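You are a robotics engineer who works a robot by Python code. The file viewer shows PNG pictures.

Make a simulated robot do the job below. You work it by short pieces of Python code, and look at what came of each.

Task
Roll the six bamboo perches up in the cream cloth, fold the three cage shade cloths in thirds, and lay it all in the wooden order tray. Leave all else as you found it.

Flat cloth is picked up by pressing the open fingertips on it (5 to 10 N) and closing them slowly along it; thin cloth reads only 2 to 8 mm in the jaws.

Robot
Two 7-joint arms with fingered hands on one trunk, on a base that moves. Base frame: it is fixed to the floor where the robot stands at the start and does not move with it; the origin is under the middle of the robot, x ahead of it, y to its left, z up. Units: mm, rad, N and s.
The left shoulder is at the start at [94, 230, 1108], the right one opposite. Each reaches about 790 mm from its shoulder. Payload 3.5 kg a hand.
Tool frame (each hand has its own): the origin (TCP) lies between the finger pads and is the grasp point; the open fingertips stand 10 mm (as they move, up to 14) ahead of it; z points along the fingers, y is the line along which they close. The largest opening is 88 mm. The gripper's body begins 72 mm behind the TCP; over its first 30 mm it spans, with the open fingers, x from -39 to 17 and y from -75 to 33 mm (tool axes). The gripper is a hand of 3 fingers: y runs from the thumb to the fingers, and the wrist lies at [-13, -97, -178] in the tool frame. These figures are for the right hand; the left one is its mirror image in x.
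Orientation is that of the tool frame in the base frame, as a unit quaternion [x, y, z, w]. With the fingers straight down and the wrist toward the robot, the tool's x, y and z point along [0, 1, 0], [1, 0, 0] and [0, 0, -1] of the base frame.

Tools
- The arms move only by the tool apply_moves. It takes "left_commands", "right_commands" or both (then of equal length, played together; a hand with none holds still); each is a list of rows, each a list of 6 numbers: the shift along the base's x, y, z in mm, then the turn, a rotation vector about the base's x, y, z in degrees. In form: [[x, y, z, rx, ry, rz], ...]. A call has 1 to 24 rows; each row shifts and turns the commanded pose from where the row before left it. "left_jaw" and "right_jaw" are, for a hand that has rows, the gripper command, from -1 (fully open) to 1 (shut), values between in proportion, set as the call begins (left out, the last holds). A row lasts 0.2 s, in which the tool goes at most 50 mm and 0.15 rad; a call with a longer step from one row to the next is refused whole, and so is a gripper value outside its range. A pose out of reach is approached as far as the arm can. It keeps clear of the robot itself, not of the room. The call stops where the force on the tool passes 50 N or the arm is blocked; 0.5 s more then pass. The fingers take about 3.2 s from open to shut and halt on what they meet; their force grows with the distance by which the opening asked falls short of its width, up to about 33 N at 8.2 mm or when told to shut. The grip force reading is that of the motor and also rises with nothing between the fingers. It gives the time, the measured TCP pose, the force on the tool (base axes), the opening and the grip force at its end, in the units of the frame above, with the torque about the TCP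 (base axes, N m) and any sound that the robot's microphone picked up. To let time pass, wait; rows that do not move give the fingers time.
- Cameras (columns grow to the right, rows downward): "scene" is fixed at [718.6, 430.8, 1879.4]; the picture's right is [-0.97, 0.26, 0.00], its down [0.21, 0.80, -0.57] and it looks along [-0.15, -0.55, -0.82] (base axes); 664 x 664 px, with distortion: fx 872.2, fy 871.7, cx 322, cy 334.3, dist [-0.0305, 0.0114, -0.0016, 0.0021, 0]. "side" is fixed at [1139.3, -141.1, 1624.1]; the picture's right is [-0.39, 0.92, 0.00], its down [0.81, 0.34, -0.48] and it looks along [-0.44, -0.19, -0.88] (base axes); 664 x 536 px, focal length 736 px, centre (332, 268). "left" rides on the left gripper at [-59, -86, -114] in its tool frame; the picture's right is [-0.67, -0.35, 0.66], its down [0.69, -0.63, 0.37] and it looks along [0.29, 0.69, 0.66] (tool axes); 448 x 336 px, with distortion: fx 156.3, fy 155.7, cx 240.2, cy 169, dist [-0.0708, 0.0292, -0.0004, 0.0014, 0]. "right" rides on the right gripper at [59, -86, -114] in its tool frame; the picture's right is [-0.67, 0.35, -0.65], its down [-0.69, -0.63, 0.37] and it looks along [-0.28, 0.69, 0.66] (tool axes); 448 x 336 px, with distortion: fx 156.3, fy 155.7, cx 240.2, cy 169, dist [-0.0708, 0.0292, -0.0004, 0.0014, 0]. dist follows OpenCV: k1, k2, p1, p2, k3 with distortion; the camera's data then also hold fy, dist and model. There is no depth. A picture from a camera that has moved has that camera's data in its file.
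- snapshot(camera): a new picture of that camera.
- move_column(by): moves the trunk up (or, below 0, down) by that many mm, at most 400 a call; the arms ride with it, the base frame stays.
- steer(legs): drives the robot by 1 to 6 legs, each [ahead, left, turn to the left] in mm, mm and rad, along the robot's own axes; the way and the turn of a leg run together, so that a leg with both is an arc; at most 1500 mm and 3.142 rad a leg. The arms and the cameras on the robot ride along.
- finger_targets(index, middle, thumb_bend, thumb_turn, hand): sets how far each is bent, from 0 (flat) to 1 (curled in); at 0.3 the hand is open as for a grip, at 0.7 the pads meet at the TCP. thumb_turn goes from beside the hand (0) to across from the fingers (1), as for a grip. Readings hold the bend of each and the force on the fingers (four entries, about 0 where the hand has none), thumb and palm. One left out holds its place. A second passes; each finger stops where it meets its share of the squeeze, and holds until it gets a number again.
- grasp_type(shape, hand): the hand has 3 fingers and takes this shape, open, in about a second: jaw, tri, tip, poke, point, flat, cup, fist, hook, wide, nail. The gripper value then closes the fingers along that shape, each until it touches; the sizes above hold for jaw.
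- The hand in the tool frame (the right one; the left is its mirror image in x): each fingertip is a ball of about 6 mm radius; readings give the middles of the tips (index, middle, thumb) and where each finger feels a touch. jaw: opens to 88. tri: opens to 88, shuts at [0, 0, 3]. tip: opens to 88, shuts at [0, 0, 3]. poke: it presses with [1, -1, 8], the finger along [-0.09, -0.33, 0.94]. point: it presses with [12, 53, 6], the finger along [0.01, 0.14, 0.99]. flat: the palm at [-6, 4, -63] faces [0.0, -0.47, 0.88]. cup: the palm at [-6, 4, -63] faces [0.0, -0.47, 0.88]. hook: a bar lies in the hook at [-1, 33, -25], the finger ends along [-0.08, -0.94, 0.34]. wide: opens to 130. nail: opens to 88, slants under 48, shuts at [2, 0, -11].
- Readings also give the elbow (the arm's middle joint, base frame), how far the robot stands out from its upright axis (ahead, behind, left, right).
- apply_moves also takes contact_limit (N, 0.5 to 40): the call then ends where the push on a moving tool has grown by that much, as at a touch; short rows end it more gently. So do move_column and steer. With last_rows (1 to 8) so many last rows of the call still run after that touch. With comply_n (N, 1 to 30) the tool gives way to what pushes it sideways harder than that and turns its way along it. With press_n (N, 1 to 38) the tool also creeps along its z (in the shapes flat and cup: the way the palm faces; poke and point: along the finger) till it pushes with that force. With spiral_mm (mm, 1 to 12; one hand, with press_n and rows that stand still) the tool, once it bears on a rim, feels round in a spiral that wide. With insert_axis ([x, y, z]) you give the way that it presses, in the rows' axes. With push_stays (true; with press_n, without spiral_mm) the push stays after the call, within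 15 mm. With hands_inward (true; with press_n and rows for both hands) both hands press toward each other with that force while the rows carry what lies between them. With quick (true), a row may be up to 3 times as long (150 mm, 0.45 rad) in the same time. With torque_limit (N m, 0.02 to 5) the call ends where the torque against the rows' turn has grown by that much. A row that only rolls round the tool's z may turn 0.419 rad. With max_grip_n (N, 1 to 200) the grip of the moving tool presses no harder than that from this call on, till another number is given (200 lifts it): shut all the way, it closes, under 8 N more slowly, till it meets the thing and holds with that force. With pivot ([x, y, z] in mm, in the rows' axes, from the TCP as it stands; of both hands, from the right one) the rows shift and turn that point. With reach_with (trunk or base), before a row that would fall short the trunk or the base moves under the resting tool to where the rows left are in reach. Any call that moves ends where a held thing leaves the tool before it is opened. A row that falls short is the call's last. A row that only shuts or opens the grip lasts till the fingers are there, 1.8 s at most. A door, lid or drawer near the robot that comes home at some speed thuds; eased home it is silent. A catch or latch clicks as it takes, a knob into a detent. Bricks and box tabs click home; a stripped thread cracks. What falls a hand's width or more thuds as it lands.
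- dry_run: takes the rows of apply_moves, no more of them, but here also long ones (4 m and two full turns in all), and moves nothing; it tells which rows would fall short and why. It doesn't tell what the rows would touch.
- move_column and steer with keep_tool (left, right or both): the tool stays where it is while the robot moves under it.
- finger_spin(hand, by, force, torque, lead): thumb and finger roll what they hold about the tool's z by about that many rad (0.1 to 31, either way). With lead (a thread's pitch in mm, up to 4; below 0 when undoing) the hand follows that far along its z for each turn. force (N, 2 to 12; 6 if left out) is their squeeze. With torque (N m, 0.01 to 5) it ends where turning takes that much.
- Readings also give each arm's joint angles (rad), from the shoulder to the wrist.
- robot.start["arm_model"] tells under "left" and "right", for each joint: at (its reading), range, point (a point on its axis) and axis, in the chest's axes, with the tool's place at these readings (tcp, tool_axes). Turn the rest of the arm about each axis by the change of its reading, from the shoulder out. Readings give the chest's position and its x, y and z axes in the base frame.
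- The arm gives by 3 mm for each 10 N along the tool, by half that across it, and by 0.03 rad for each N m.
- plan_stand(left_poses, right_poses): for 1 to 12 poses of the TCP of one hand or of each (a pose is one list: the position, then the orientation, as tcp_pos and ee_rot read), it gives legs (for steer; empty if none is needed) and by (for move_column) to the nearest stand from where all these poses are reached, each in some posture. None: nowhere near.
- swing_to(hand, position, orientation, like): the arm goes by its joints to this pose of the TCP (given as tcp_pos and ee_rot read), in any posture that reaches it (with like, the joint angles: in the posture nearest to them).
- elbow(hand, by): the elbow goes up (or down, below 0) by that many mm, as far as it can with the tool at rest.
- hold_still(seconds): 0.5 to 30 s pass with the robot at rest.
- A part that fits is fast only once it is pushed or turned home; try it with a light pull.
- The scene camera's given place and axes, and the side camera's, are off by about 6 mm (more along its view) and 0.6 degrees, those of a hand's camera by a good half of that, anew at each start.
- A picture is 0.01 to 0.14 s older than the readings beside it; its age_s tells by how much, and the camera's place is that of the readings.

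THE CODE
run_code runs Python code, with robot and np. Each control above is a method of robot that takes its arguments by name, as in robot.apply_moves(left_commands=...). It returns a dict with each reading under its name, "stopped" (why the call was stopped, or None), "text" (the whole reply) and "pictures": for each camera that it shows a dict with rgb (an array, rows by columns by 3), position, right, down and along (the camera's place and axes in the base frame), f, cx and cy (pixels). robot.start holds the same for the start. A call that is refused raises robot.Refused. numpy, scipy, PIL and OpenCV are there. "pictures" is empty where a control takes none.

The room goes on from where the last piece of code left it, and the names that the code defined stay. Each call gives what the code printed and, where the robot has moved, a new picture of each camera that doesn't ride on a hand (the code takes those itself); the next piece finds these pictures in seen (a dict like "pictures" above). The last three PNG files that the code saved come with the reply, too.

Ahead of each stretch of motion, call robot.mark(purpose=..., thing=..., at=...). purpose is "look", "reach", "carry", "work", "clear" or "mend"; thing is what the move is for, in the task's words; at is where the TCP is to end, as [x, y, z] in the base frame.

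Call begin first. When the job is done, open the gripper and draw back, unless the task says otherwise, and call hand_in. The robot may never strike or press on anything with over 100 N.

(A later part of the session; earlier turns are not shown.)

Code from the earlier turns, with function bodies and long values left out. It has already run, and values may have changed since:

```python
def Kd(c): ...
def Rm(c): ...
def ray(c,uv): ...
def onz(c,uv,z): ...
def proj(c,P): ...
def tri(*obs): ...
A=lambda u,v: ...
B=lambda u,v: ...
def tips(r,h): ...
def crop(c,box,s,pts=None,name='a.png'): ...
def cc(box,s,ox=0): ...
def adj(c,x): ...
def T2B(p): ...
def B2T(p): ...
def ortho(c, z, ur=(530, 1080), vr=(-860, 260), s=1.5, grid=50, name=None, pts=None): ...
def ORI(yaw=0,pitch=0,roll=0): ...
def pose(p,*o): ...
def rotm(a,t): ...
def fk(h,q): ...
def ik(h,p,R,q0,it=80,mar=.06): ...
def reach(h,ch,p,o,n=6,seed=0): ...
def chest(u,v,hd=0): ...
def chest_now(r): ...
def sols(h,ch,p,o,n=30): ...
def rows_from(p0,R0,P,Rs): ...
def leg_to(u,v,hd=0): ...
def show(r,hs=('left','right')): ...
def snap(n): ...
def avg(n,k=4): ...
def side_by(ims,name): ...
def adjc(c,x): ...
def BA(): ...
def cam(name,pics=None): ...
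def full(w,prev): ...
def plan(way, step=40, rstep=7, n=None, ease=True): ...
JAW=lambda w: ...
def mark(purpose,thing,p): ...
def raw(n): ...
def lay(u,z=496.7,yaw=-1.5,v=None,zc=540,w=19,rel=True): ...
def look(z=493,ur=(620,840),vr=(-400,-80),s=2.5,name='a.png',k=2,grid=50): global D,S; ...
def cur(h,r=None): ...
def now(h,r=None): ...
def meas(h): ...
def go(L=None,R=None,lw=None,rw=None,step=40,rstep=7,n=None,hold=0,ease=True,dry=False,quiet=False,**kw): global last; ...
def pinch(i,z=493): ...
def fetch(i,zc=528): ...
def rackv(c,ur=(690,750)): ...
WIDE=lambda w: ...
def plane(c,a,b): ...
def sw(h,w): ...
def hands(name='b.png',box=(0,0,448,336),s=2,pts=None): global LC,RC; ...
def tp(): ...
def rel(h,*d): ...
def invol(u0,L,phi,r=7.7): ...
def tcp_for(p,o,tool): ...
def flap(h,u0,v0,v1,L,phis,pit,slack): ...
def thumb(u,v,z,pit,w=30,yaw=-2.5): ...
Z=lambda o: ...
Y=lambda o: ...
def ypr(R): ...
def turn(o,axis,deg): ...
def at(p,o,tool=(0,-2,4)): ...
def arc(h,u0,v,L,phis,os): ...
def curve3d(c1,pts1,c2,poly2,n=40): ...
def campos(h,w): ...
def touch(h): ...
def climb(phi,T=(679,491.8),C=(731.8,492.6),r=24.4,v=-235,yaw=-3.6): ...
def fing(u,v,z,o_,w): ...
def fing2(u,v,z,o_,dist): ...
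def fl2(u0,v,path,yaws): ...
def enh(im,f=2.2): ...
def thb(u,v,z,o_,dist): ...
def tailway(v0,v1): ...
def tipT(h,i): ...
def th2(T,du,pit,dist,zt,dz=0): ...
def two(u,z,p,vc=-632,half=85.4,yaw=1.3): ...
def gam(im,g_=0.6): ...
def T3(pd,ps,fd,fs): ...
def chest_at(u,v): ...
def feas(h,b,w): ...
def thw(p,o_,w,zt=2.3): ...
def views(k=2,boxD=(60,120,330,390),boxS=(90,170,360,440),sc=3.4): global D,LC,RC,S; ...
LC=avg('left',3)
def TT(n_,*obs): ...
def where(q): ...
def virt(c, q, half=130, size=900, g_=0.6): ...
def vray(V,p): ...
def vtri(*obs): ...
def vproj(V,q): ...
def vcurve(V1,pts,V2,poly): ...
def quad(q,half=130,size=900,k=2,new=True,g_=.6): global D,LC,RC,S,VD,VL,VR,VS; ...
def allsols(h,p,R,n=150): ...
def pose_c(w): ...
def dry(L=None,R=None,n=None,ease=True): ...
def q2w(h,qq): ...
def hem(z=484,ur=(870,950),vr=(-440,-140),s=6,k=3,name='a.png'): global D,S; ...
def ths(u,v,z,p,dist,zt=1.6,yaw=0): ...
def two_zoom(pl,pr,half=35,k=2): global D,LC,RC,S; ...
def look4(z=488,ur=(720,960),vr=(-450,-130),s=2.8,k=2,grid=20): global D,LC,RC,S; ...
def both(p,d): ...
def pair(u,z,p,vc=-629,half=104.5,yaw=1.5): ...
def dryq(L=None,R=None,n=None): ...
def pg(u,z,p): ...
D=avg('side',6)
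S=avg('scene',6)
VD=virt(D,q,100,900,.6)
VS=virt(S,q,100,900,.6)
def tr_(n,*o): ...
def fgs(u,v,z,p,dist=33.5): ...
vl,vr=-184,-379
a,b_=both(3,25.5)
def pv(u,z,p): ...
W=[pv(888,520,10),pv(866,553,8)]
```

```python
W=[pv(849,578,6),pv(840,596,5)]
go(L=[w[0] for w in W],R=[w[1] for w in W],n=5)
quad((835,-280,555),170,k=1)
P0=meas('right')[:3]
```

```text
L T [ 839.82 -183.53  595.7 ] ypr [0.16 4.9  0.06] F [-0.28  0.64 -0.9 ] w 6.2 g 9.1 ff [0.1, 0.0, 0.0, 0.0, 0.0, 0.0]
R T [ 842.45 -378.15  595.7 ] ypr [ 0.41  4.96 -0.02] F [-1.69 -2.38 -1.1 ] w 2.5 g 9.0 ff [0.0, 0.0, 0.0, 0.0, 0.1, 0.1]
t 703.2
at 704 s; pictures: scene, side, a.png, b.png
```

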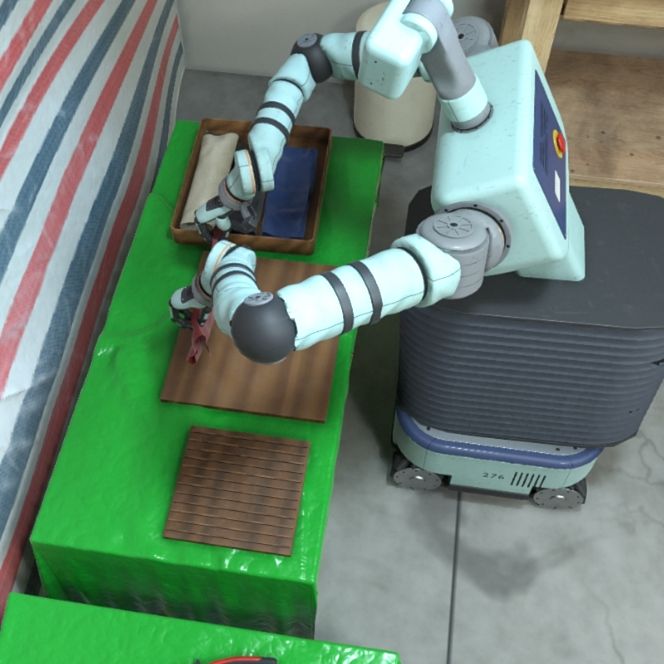

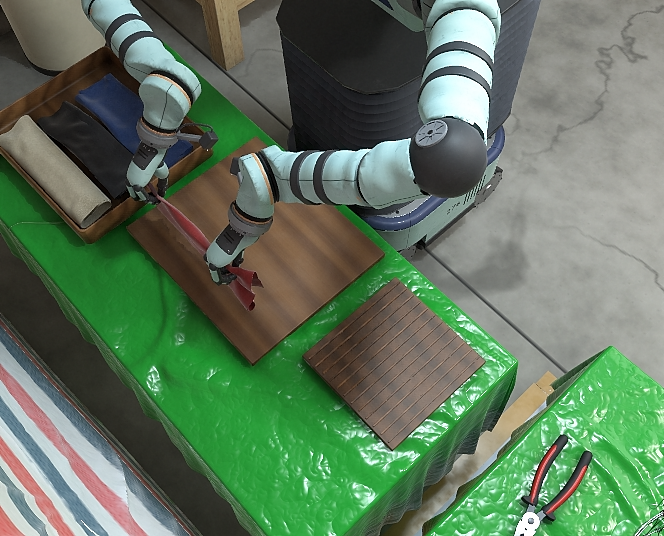

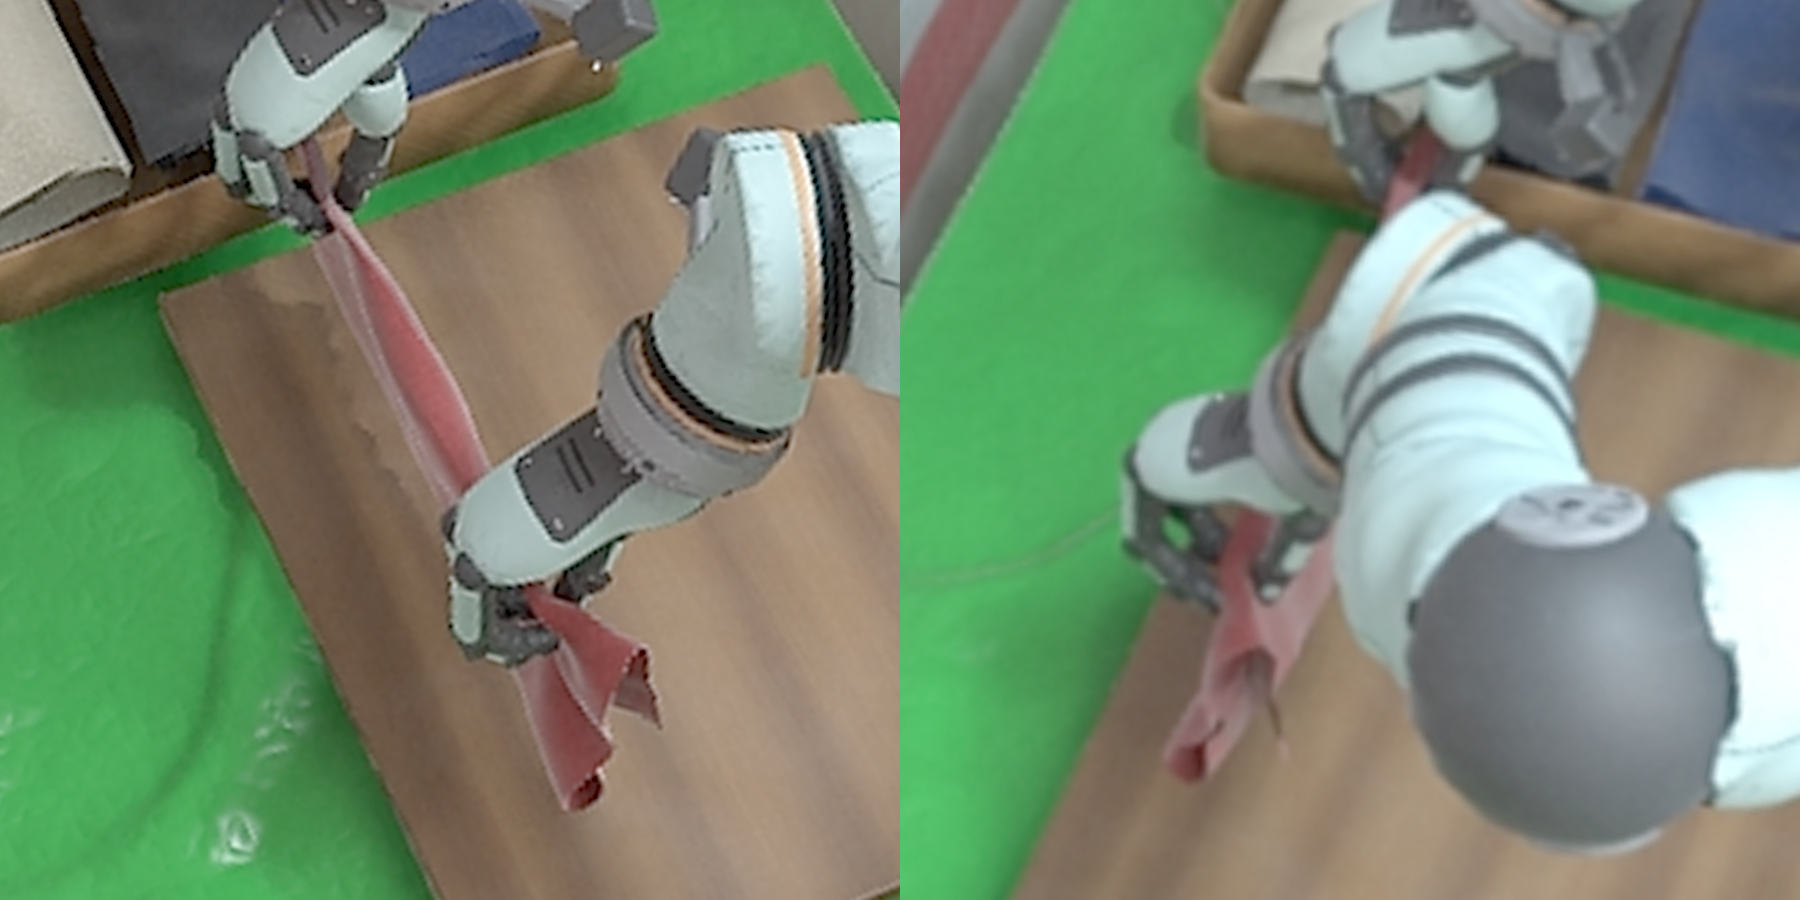

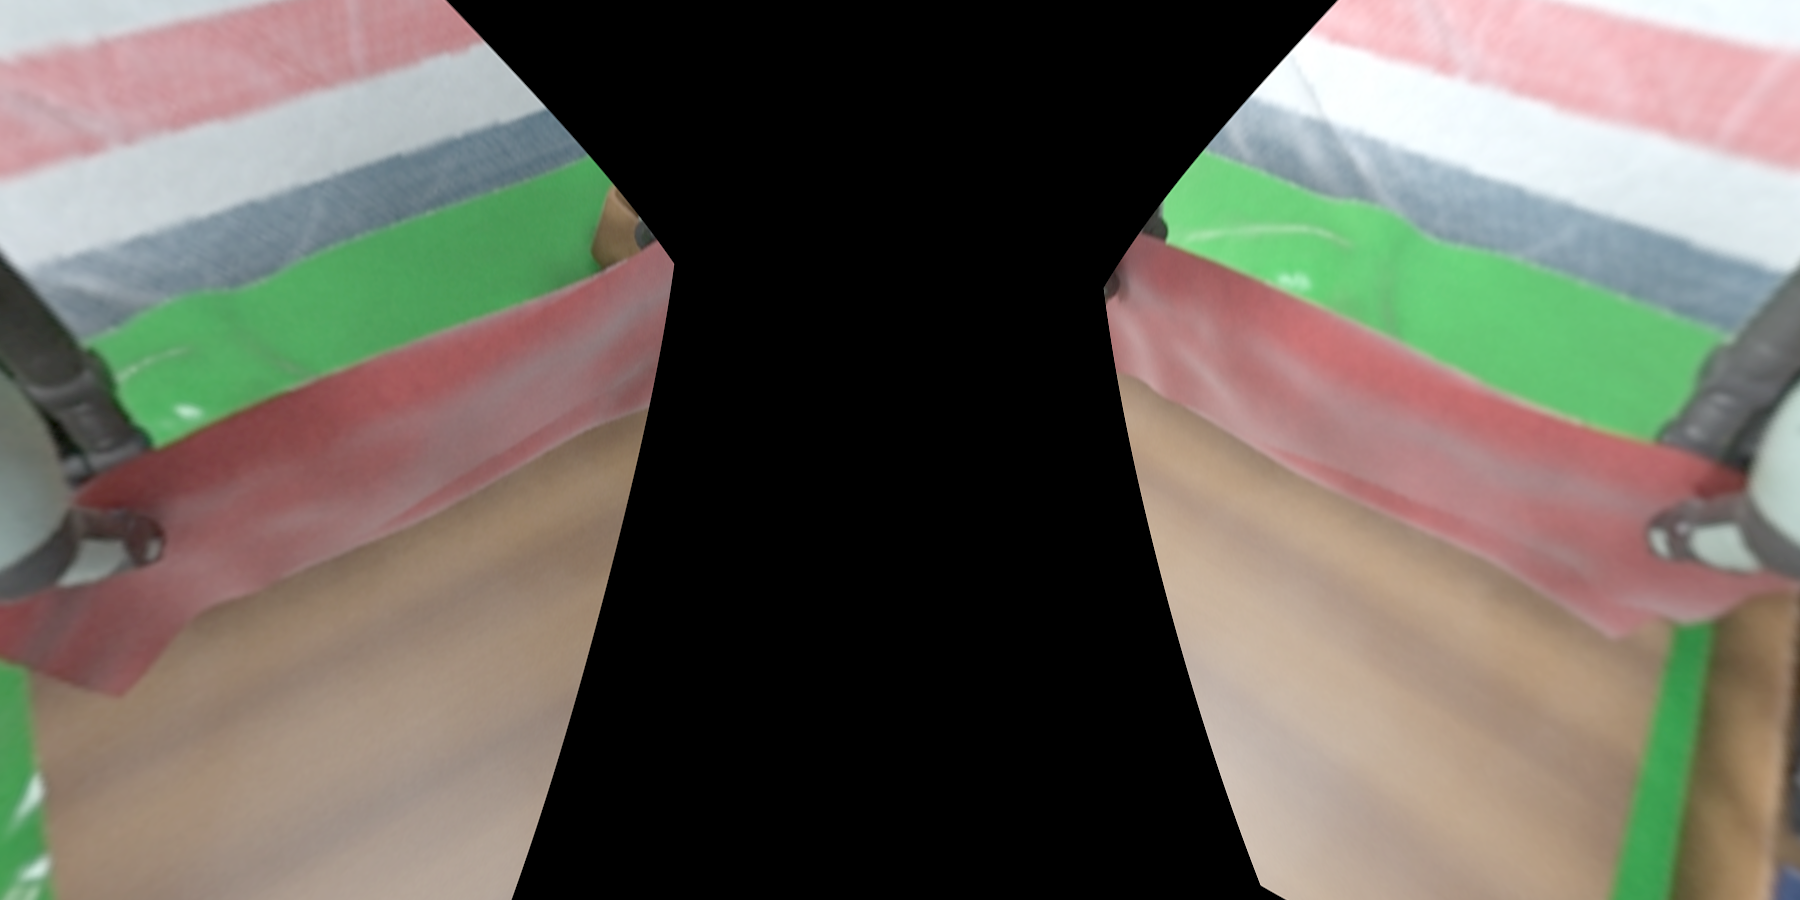

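```python
tr_('low L',(VD,(582,808)),(VS,(288,778)))
tr_('flap L',(VD,(660,727)),(VS,(387,760)),(VL,(122,697)))
tr_('low R',(VD,(345,228)),(VR,(715,638)))
print(vcurve(VR,[(715,638),(600,570),(500,520),(400,468),(300,415)],VL,[(200,615),(300,572),(400,528),(500,475),(600,425),(650,408)]))
print(vcurve(VR,[(715,638),(600,570),(500,520),(400,468)],VD,[(335,205),(400,290),(440,360),(470,420),(488,470)]))
```

```text
low L [ 845.6 -136.3  528.8] [0.7, 0.7] 251
flap L [ 810.3 -147.5  544. ] [0.5, 0.4, 0.3] 239
low R [ 825.2 -399.1  534.4] [5.0, 5.0] 67
[[ 853.2 -434.   437.     0.1]
 [ 883.  -378.1  363.6    1.9]
 [ 835.1 -305.8  506.8    3.5]
 [ 880.3 -211.9  375.1    4.1]
 [ 872.5 -132.8  404.5    0.7]]
[[ 822.5 -393.9  534.7    0.5]
 [ 821.3 -346.9  548.5    0.4]
 [ 820.9 -308.2  549.4    0.4]
 [ 821.1 -265.8  550.7   11. ]]
at 704 s; pictures: none, as the robot has not moved
```

```python
def pr_(u,z,p,vc=-637,yaw=1.5): return pair(u,z,p,vc,97.5,yaw)
W=[pr_(808,613,4,-390,.6),pr_(750,614,3,-545),pr_(718,598,1,-631),pr_(715,569,1)]
Lw=[w[0] for w in W];Rw=[w[1] for w in W]
mark('carry','folded red shade cloth',pr_(764,509,23)[0])
if dry(Lw,Rw,21):
    go(L=Lw,R=Rw,n=21)
    look4(z=496,ur=(660,860),vr=(-800,-460),s=2.6,k=1)
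```

```text
21 ['every row is in reach']
L T [ 712.31 -539.12  568.9 ] ypr [1.58 0.92 0.07] F [-0.66  0.26 -1.2 ] w 6.2 g 8.8 ff [0.0, 0.0, 0.0, 0.1, 0.1, 0.0]
R T [ 719.76 -733.27  568.  ] ypr [1.68 0.76 0.1 ] F [-1.16 -1.6  -1.2 ] w 2.5 g 9.0 ff [0.0, 0.0, 0.0, 0.1, 0.0, 0.0]
t 709.0
at 710 s; pictures: scene, side, a.png, b.png
```

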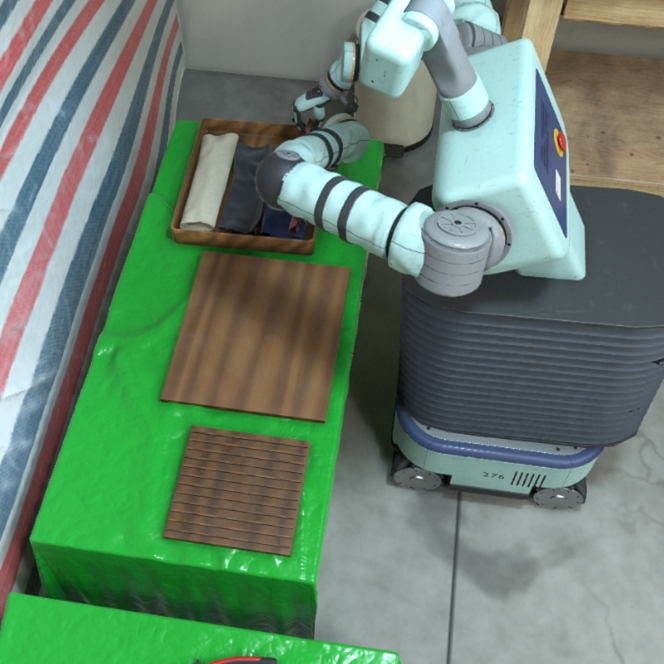

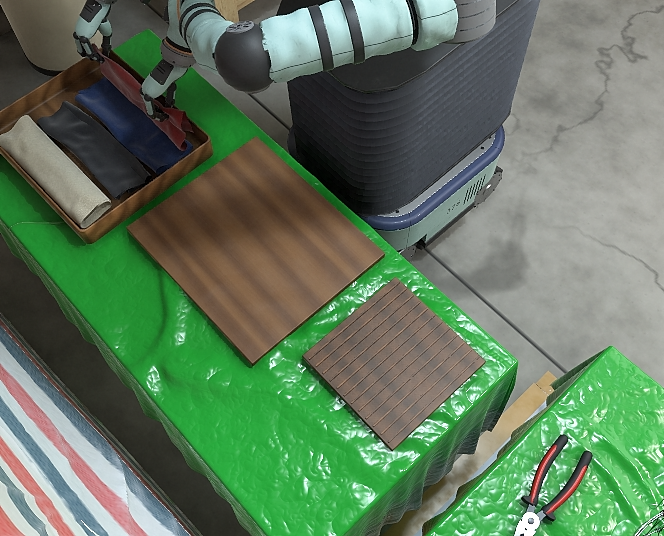

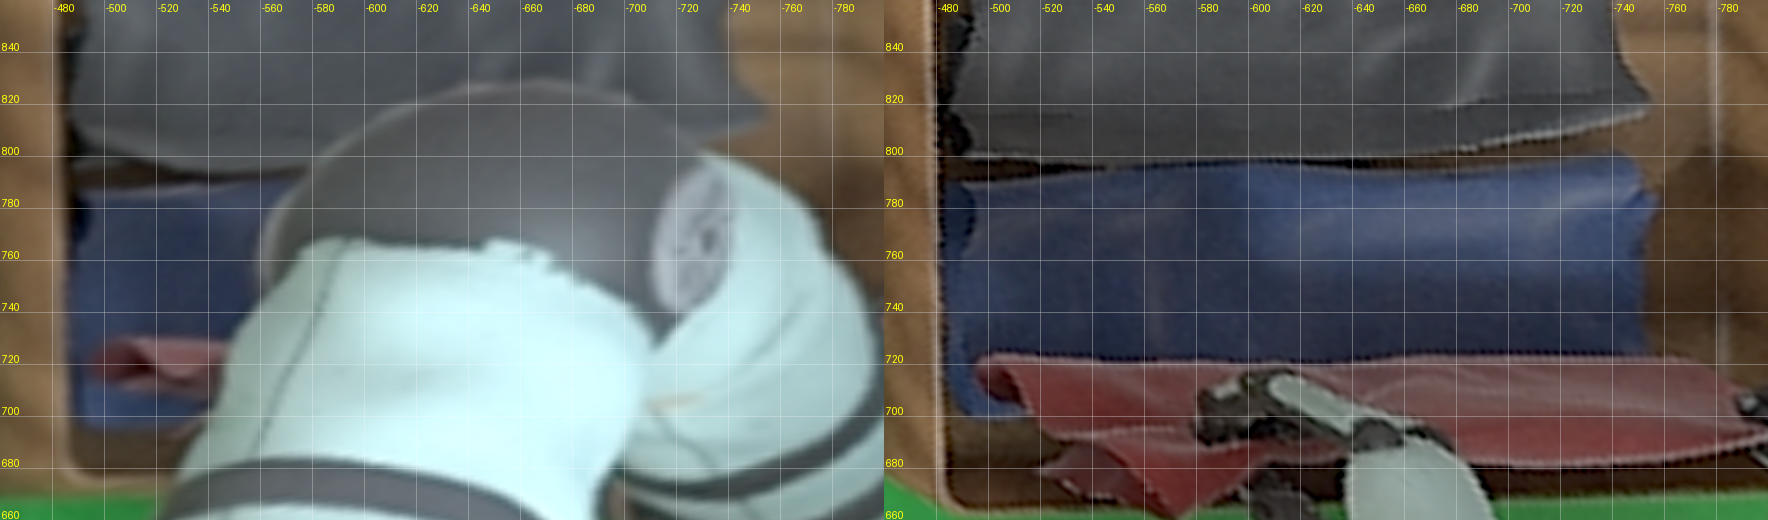

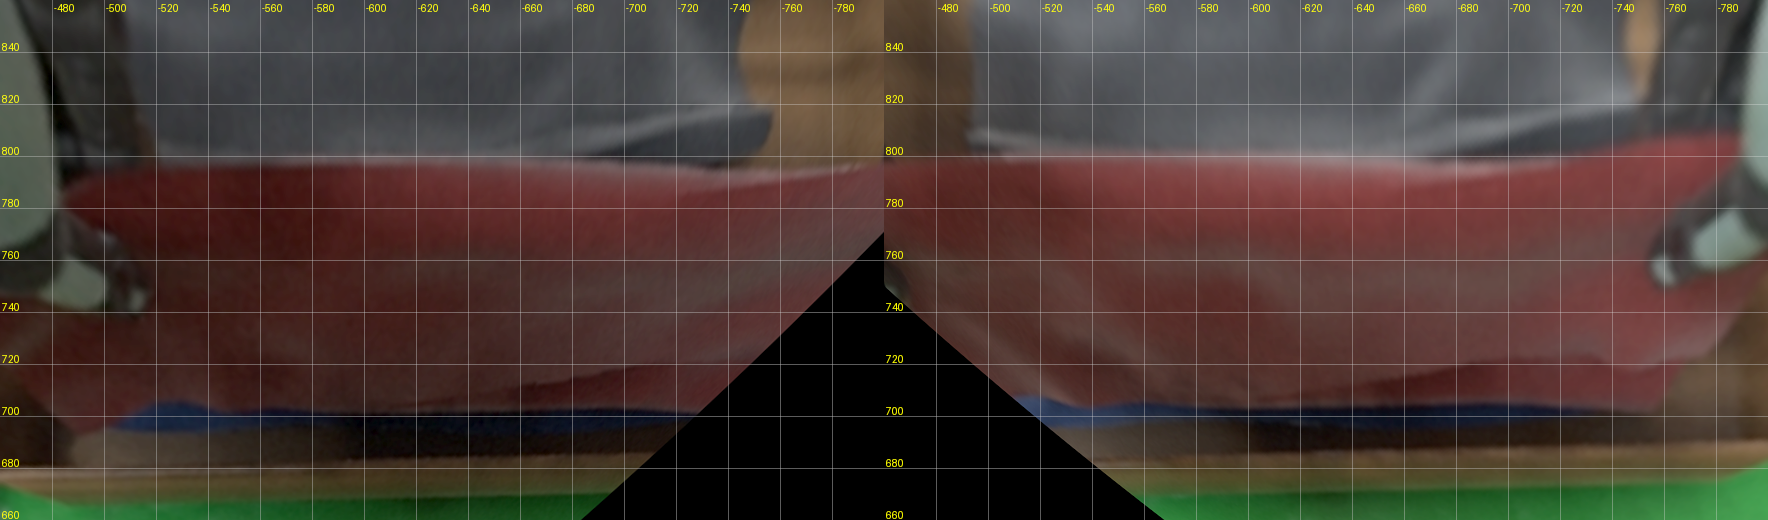

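```python
W=[pr_(720,561,3),pr_(733,553,9),pr_(753,535,17),pr_(767,510,23)]
Lw=[w[0] for w in W];Rw=[w[1] for w in W]
if dry(Lw,Rw,11):
    go(L=Lw,R=Rw,n=11)
    look4(z=500,ur=(660,860),vr=(-800,-460),s=2.6,k=1)
    side_by([virt(c,p,70,600,.6)['im'] for c,p in((D,(745,-520,505)),(S,(745,-520,505)),(D,(750,-740,505)))],'c.png')
```

```text
11 ['every row is in reach']
L T [ 764.15 -538.62  509.4 ] ypr [ 1.74 22.78  0.09] F [-0.42  1.45 -0.1 ] w 6.2 g 8.8 ff [0.1, 0.0, 0.0, 0.0, 0.1, 0.0]
R T [ 771.8  -733.24  509.1 ] ypr [ 2.05 22.8   0.31] F [-1.57 -2.65  0.9 ] w 2.8 g 9.6 ff [0.0, 0.0, 0.0, 0.1, 0.1, 0.0]
t 712.2
at 715 s; pictures: scene, side, a.png, b.png, c.png
```

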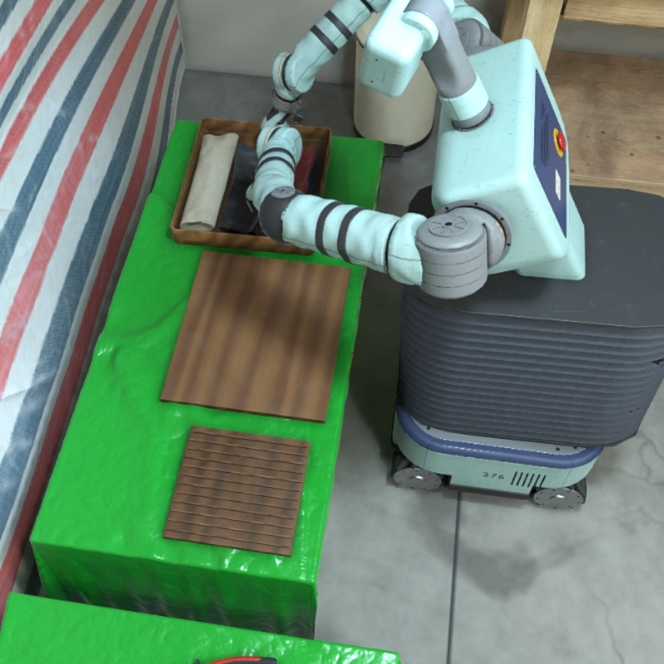

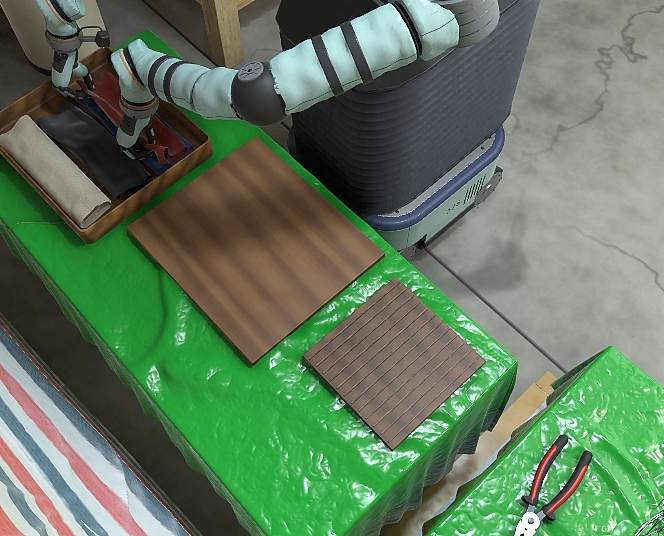

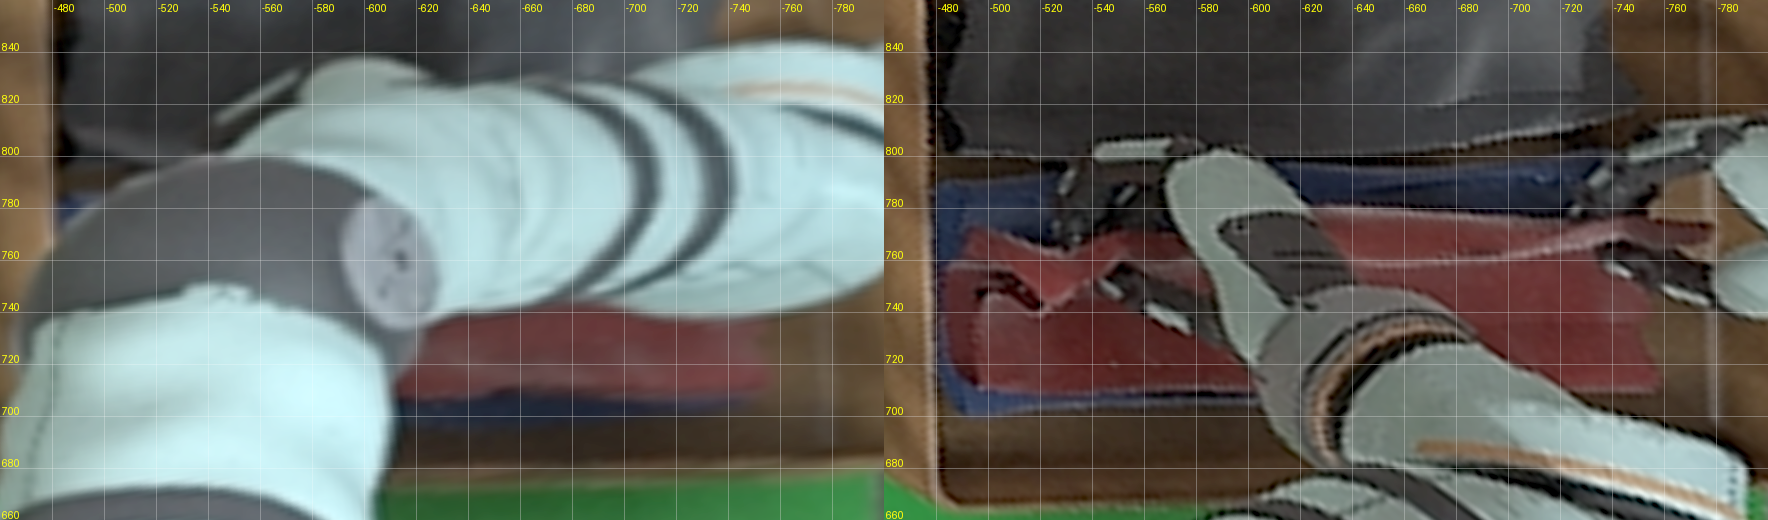

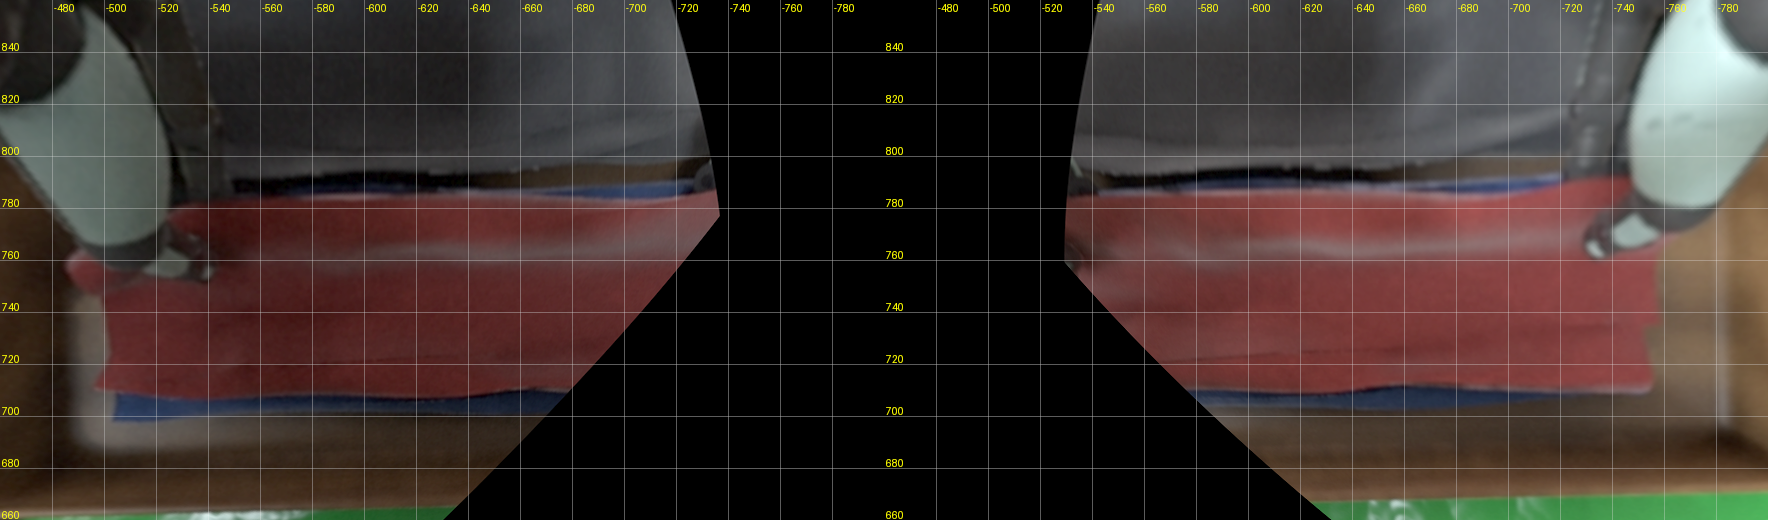

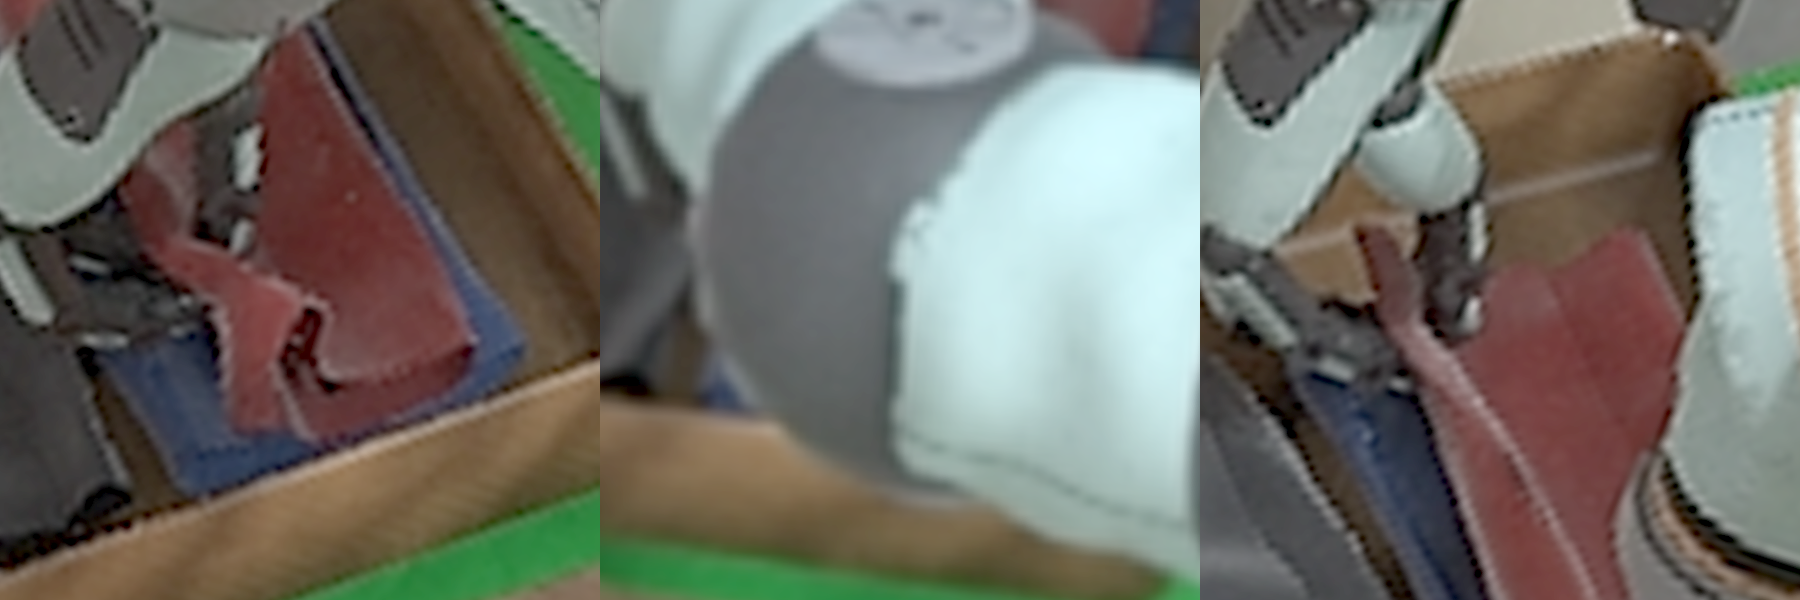

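```python
mark('clear','folded red shade cloth',(815,-512,570))
go(L=[(770,-539.5,511,1.5,22,0)],R=[(775,-734.5,511,1.5,22,0)],lw=18,rw=18,n=3,quiet=True)
Lw=[(783,-529,512,1,12,0),(804,-513,511.5,0,4,0),(816,-511,526,0,3,0),(815,-505,585,0,2,0)]
Rw=[(788,-735,512,1,12,0),(808,-737,511.5,0,4,0),(820,-737,526,0,3,0),(818,-740,585,0,2,0)]
if dry(Lw,Rw,12): go(L=Lw,R=Rw,n=12)
look4(z=500,ur=(660,860),vr=(-800,-460),s=2.6,k=2)
side_by([virt(c,p,70,600,.6)['im'] for c,p in((D,(745,-520,505)),(LC,(760,-520,505)),(D,(750,-740,505)))],'c.png')
```

```text
12 ['every row is in reach']
L T [ 815.14 -504.23  584.8 ] ypr [ 0.34  1.65 -0.01] F [ 0.97 -0.23 -1.6 ] w 17.9 g 0.1 ff [0.1, 0.1, 0.0, 0.0, 0.1, 0.1]
R T [ 820.26 -738.25  584.6 ] ypr [0.19 1.69 0.15] F [-1.26 -3.61  0.5 ] w 15.4 g 0.0 ff [0.0, 0.0, 0.0, 0.1, 0.0, 0.0]
t 719.5
at 719 s; pictures: scene, side, a.png, b.png, c.png
```

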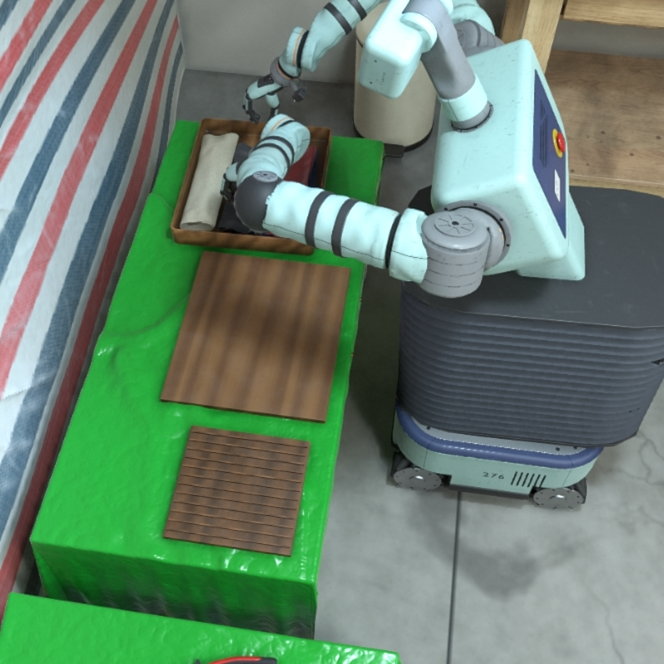

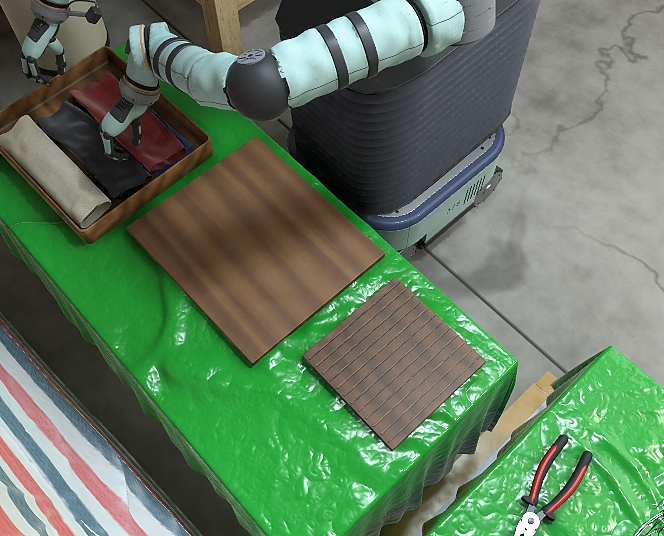

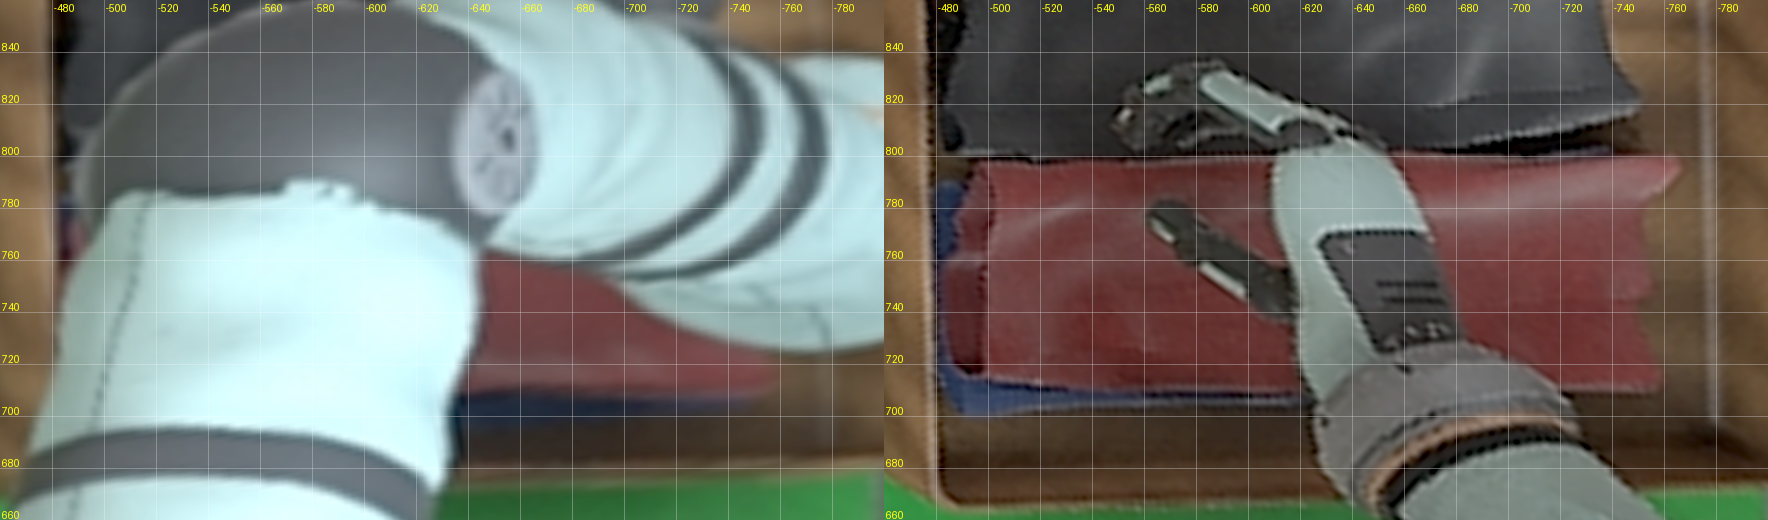

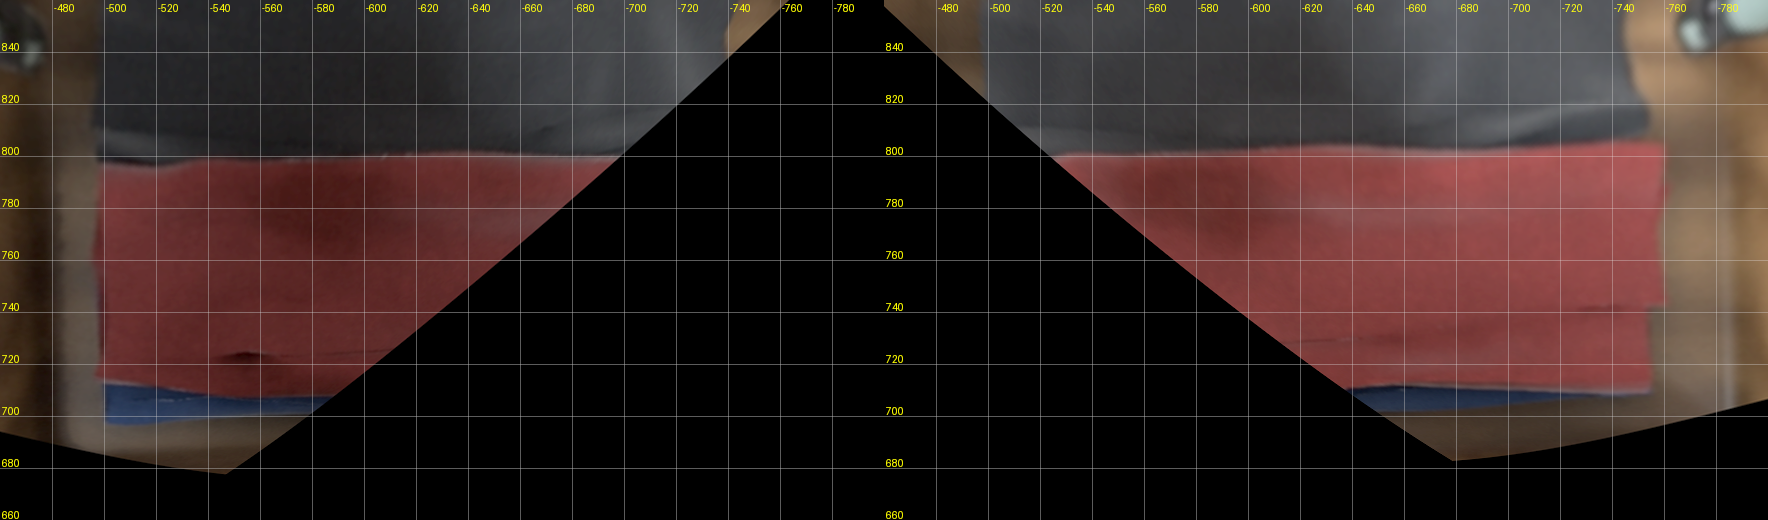

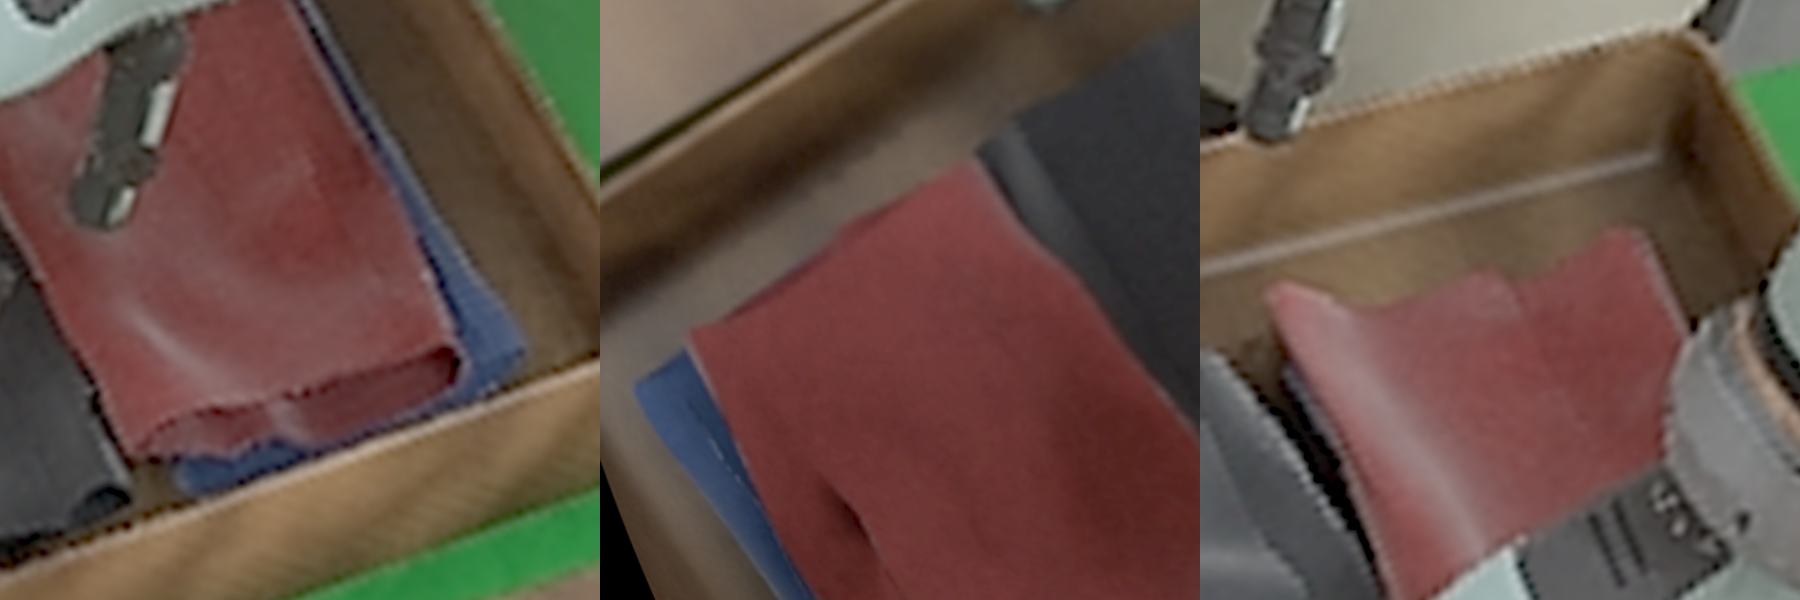

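```python
Lw=[(795,-440,650,0,0,0),(750,-230,710,0,-8,-10)]
Rw=[(795,-765,650,0,0,0),(720,-850,720,0,-8,10)]
mark('clear','wooden order tray',Lw[-1])
if dry(Lw,Rw,13): go(L=Lw,R=Rw,n=13,lw=88,rw=88)
D=avg('side',5);S=avg('scene',5)
side_by([gam(ortho(c,498,(660,1000),(-820,-440),2.3,20),.7) for c in(S,D)],'a.png')
q=(815,-620,495)
VD=virt(D,q,200,900,.6);VS=virt(S,q,200,900,.6)
for V in(VD,VS):V['dist']=np.linalg.norm(T2B(q)-V['o'])
side_by([VD['im'],VS['im']],'b.png')
print(robot.start['pictures'].keys())
st=robot.start['pictures']
side_by([gam(ortho(c,484,(540,1070),(-850,230),0.83,0),.8) for c in(st['side'],D)],'c.png')
```

```text
13 ['left hand would fall short: row 12, 13 (row 12: joint 3, 4 at its end (1 is at the shoulder); short by 6.0 mm and 0.0 rad; another posture of the arm reaches the last pose; with reach_with the robot looks for a place from which the rows are in reach)']
dict_keys(['scene', 'right', 'left', 'side'])
at 719 s; pictures: scene, side, a.png, b.png, c.png
```

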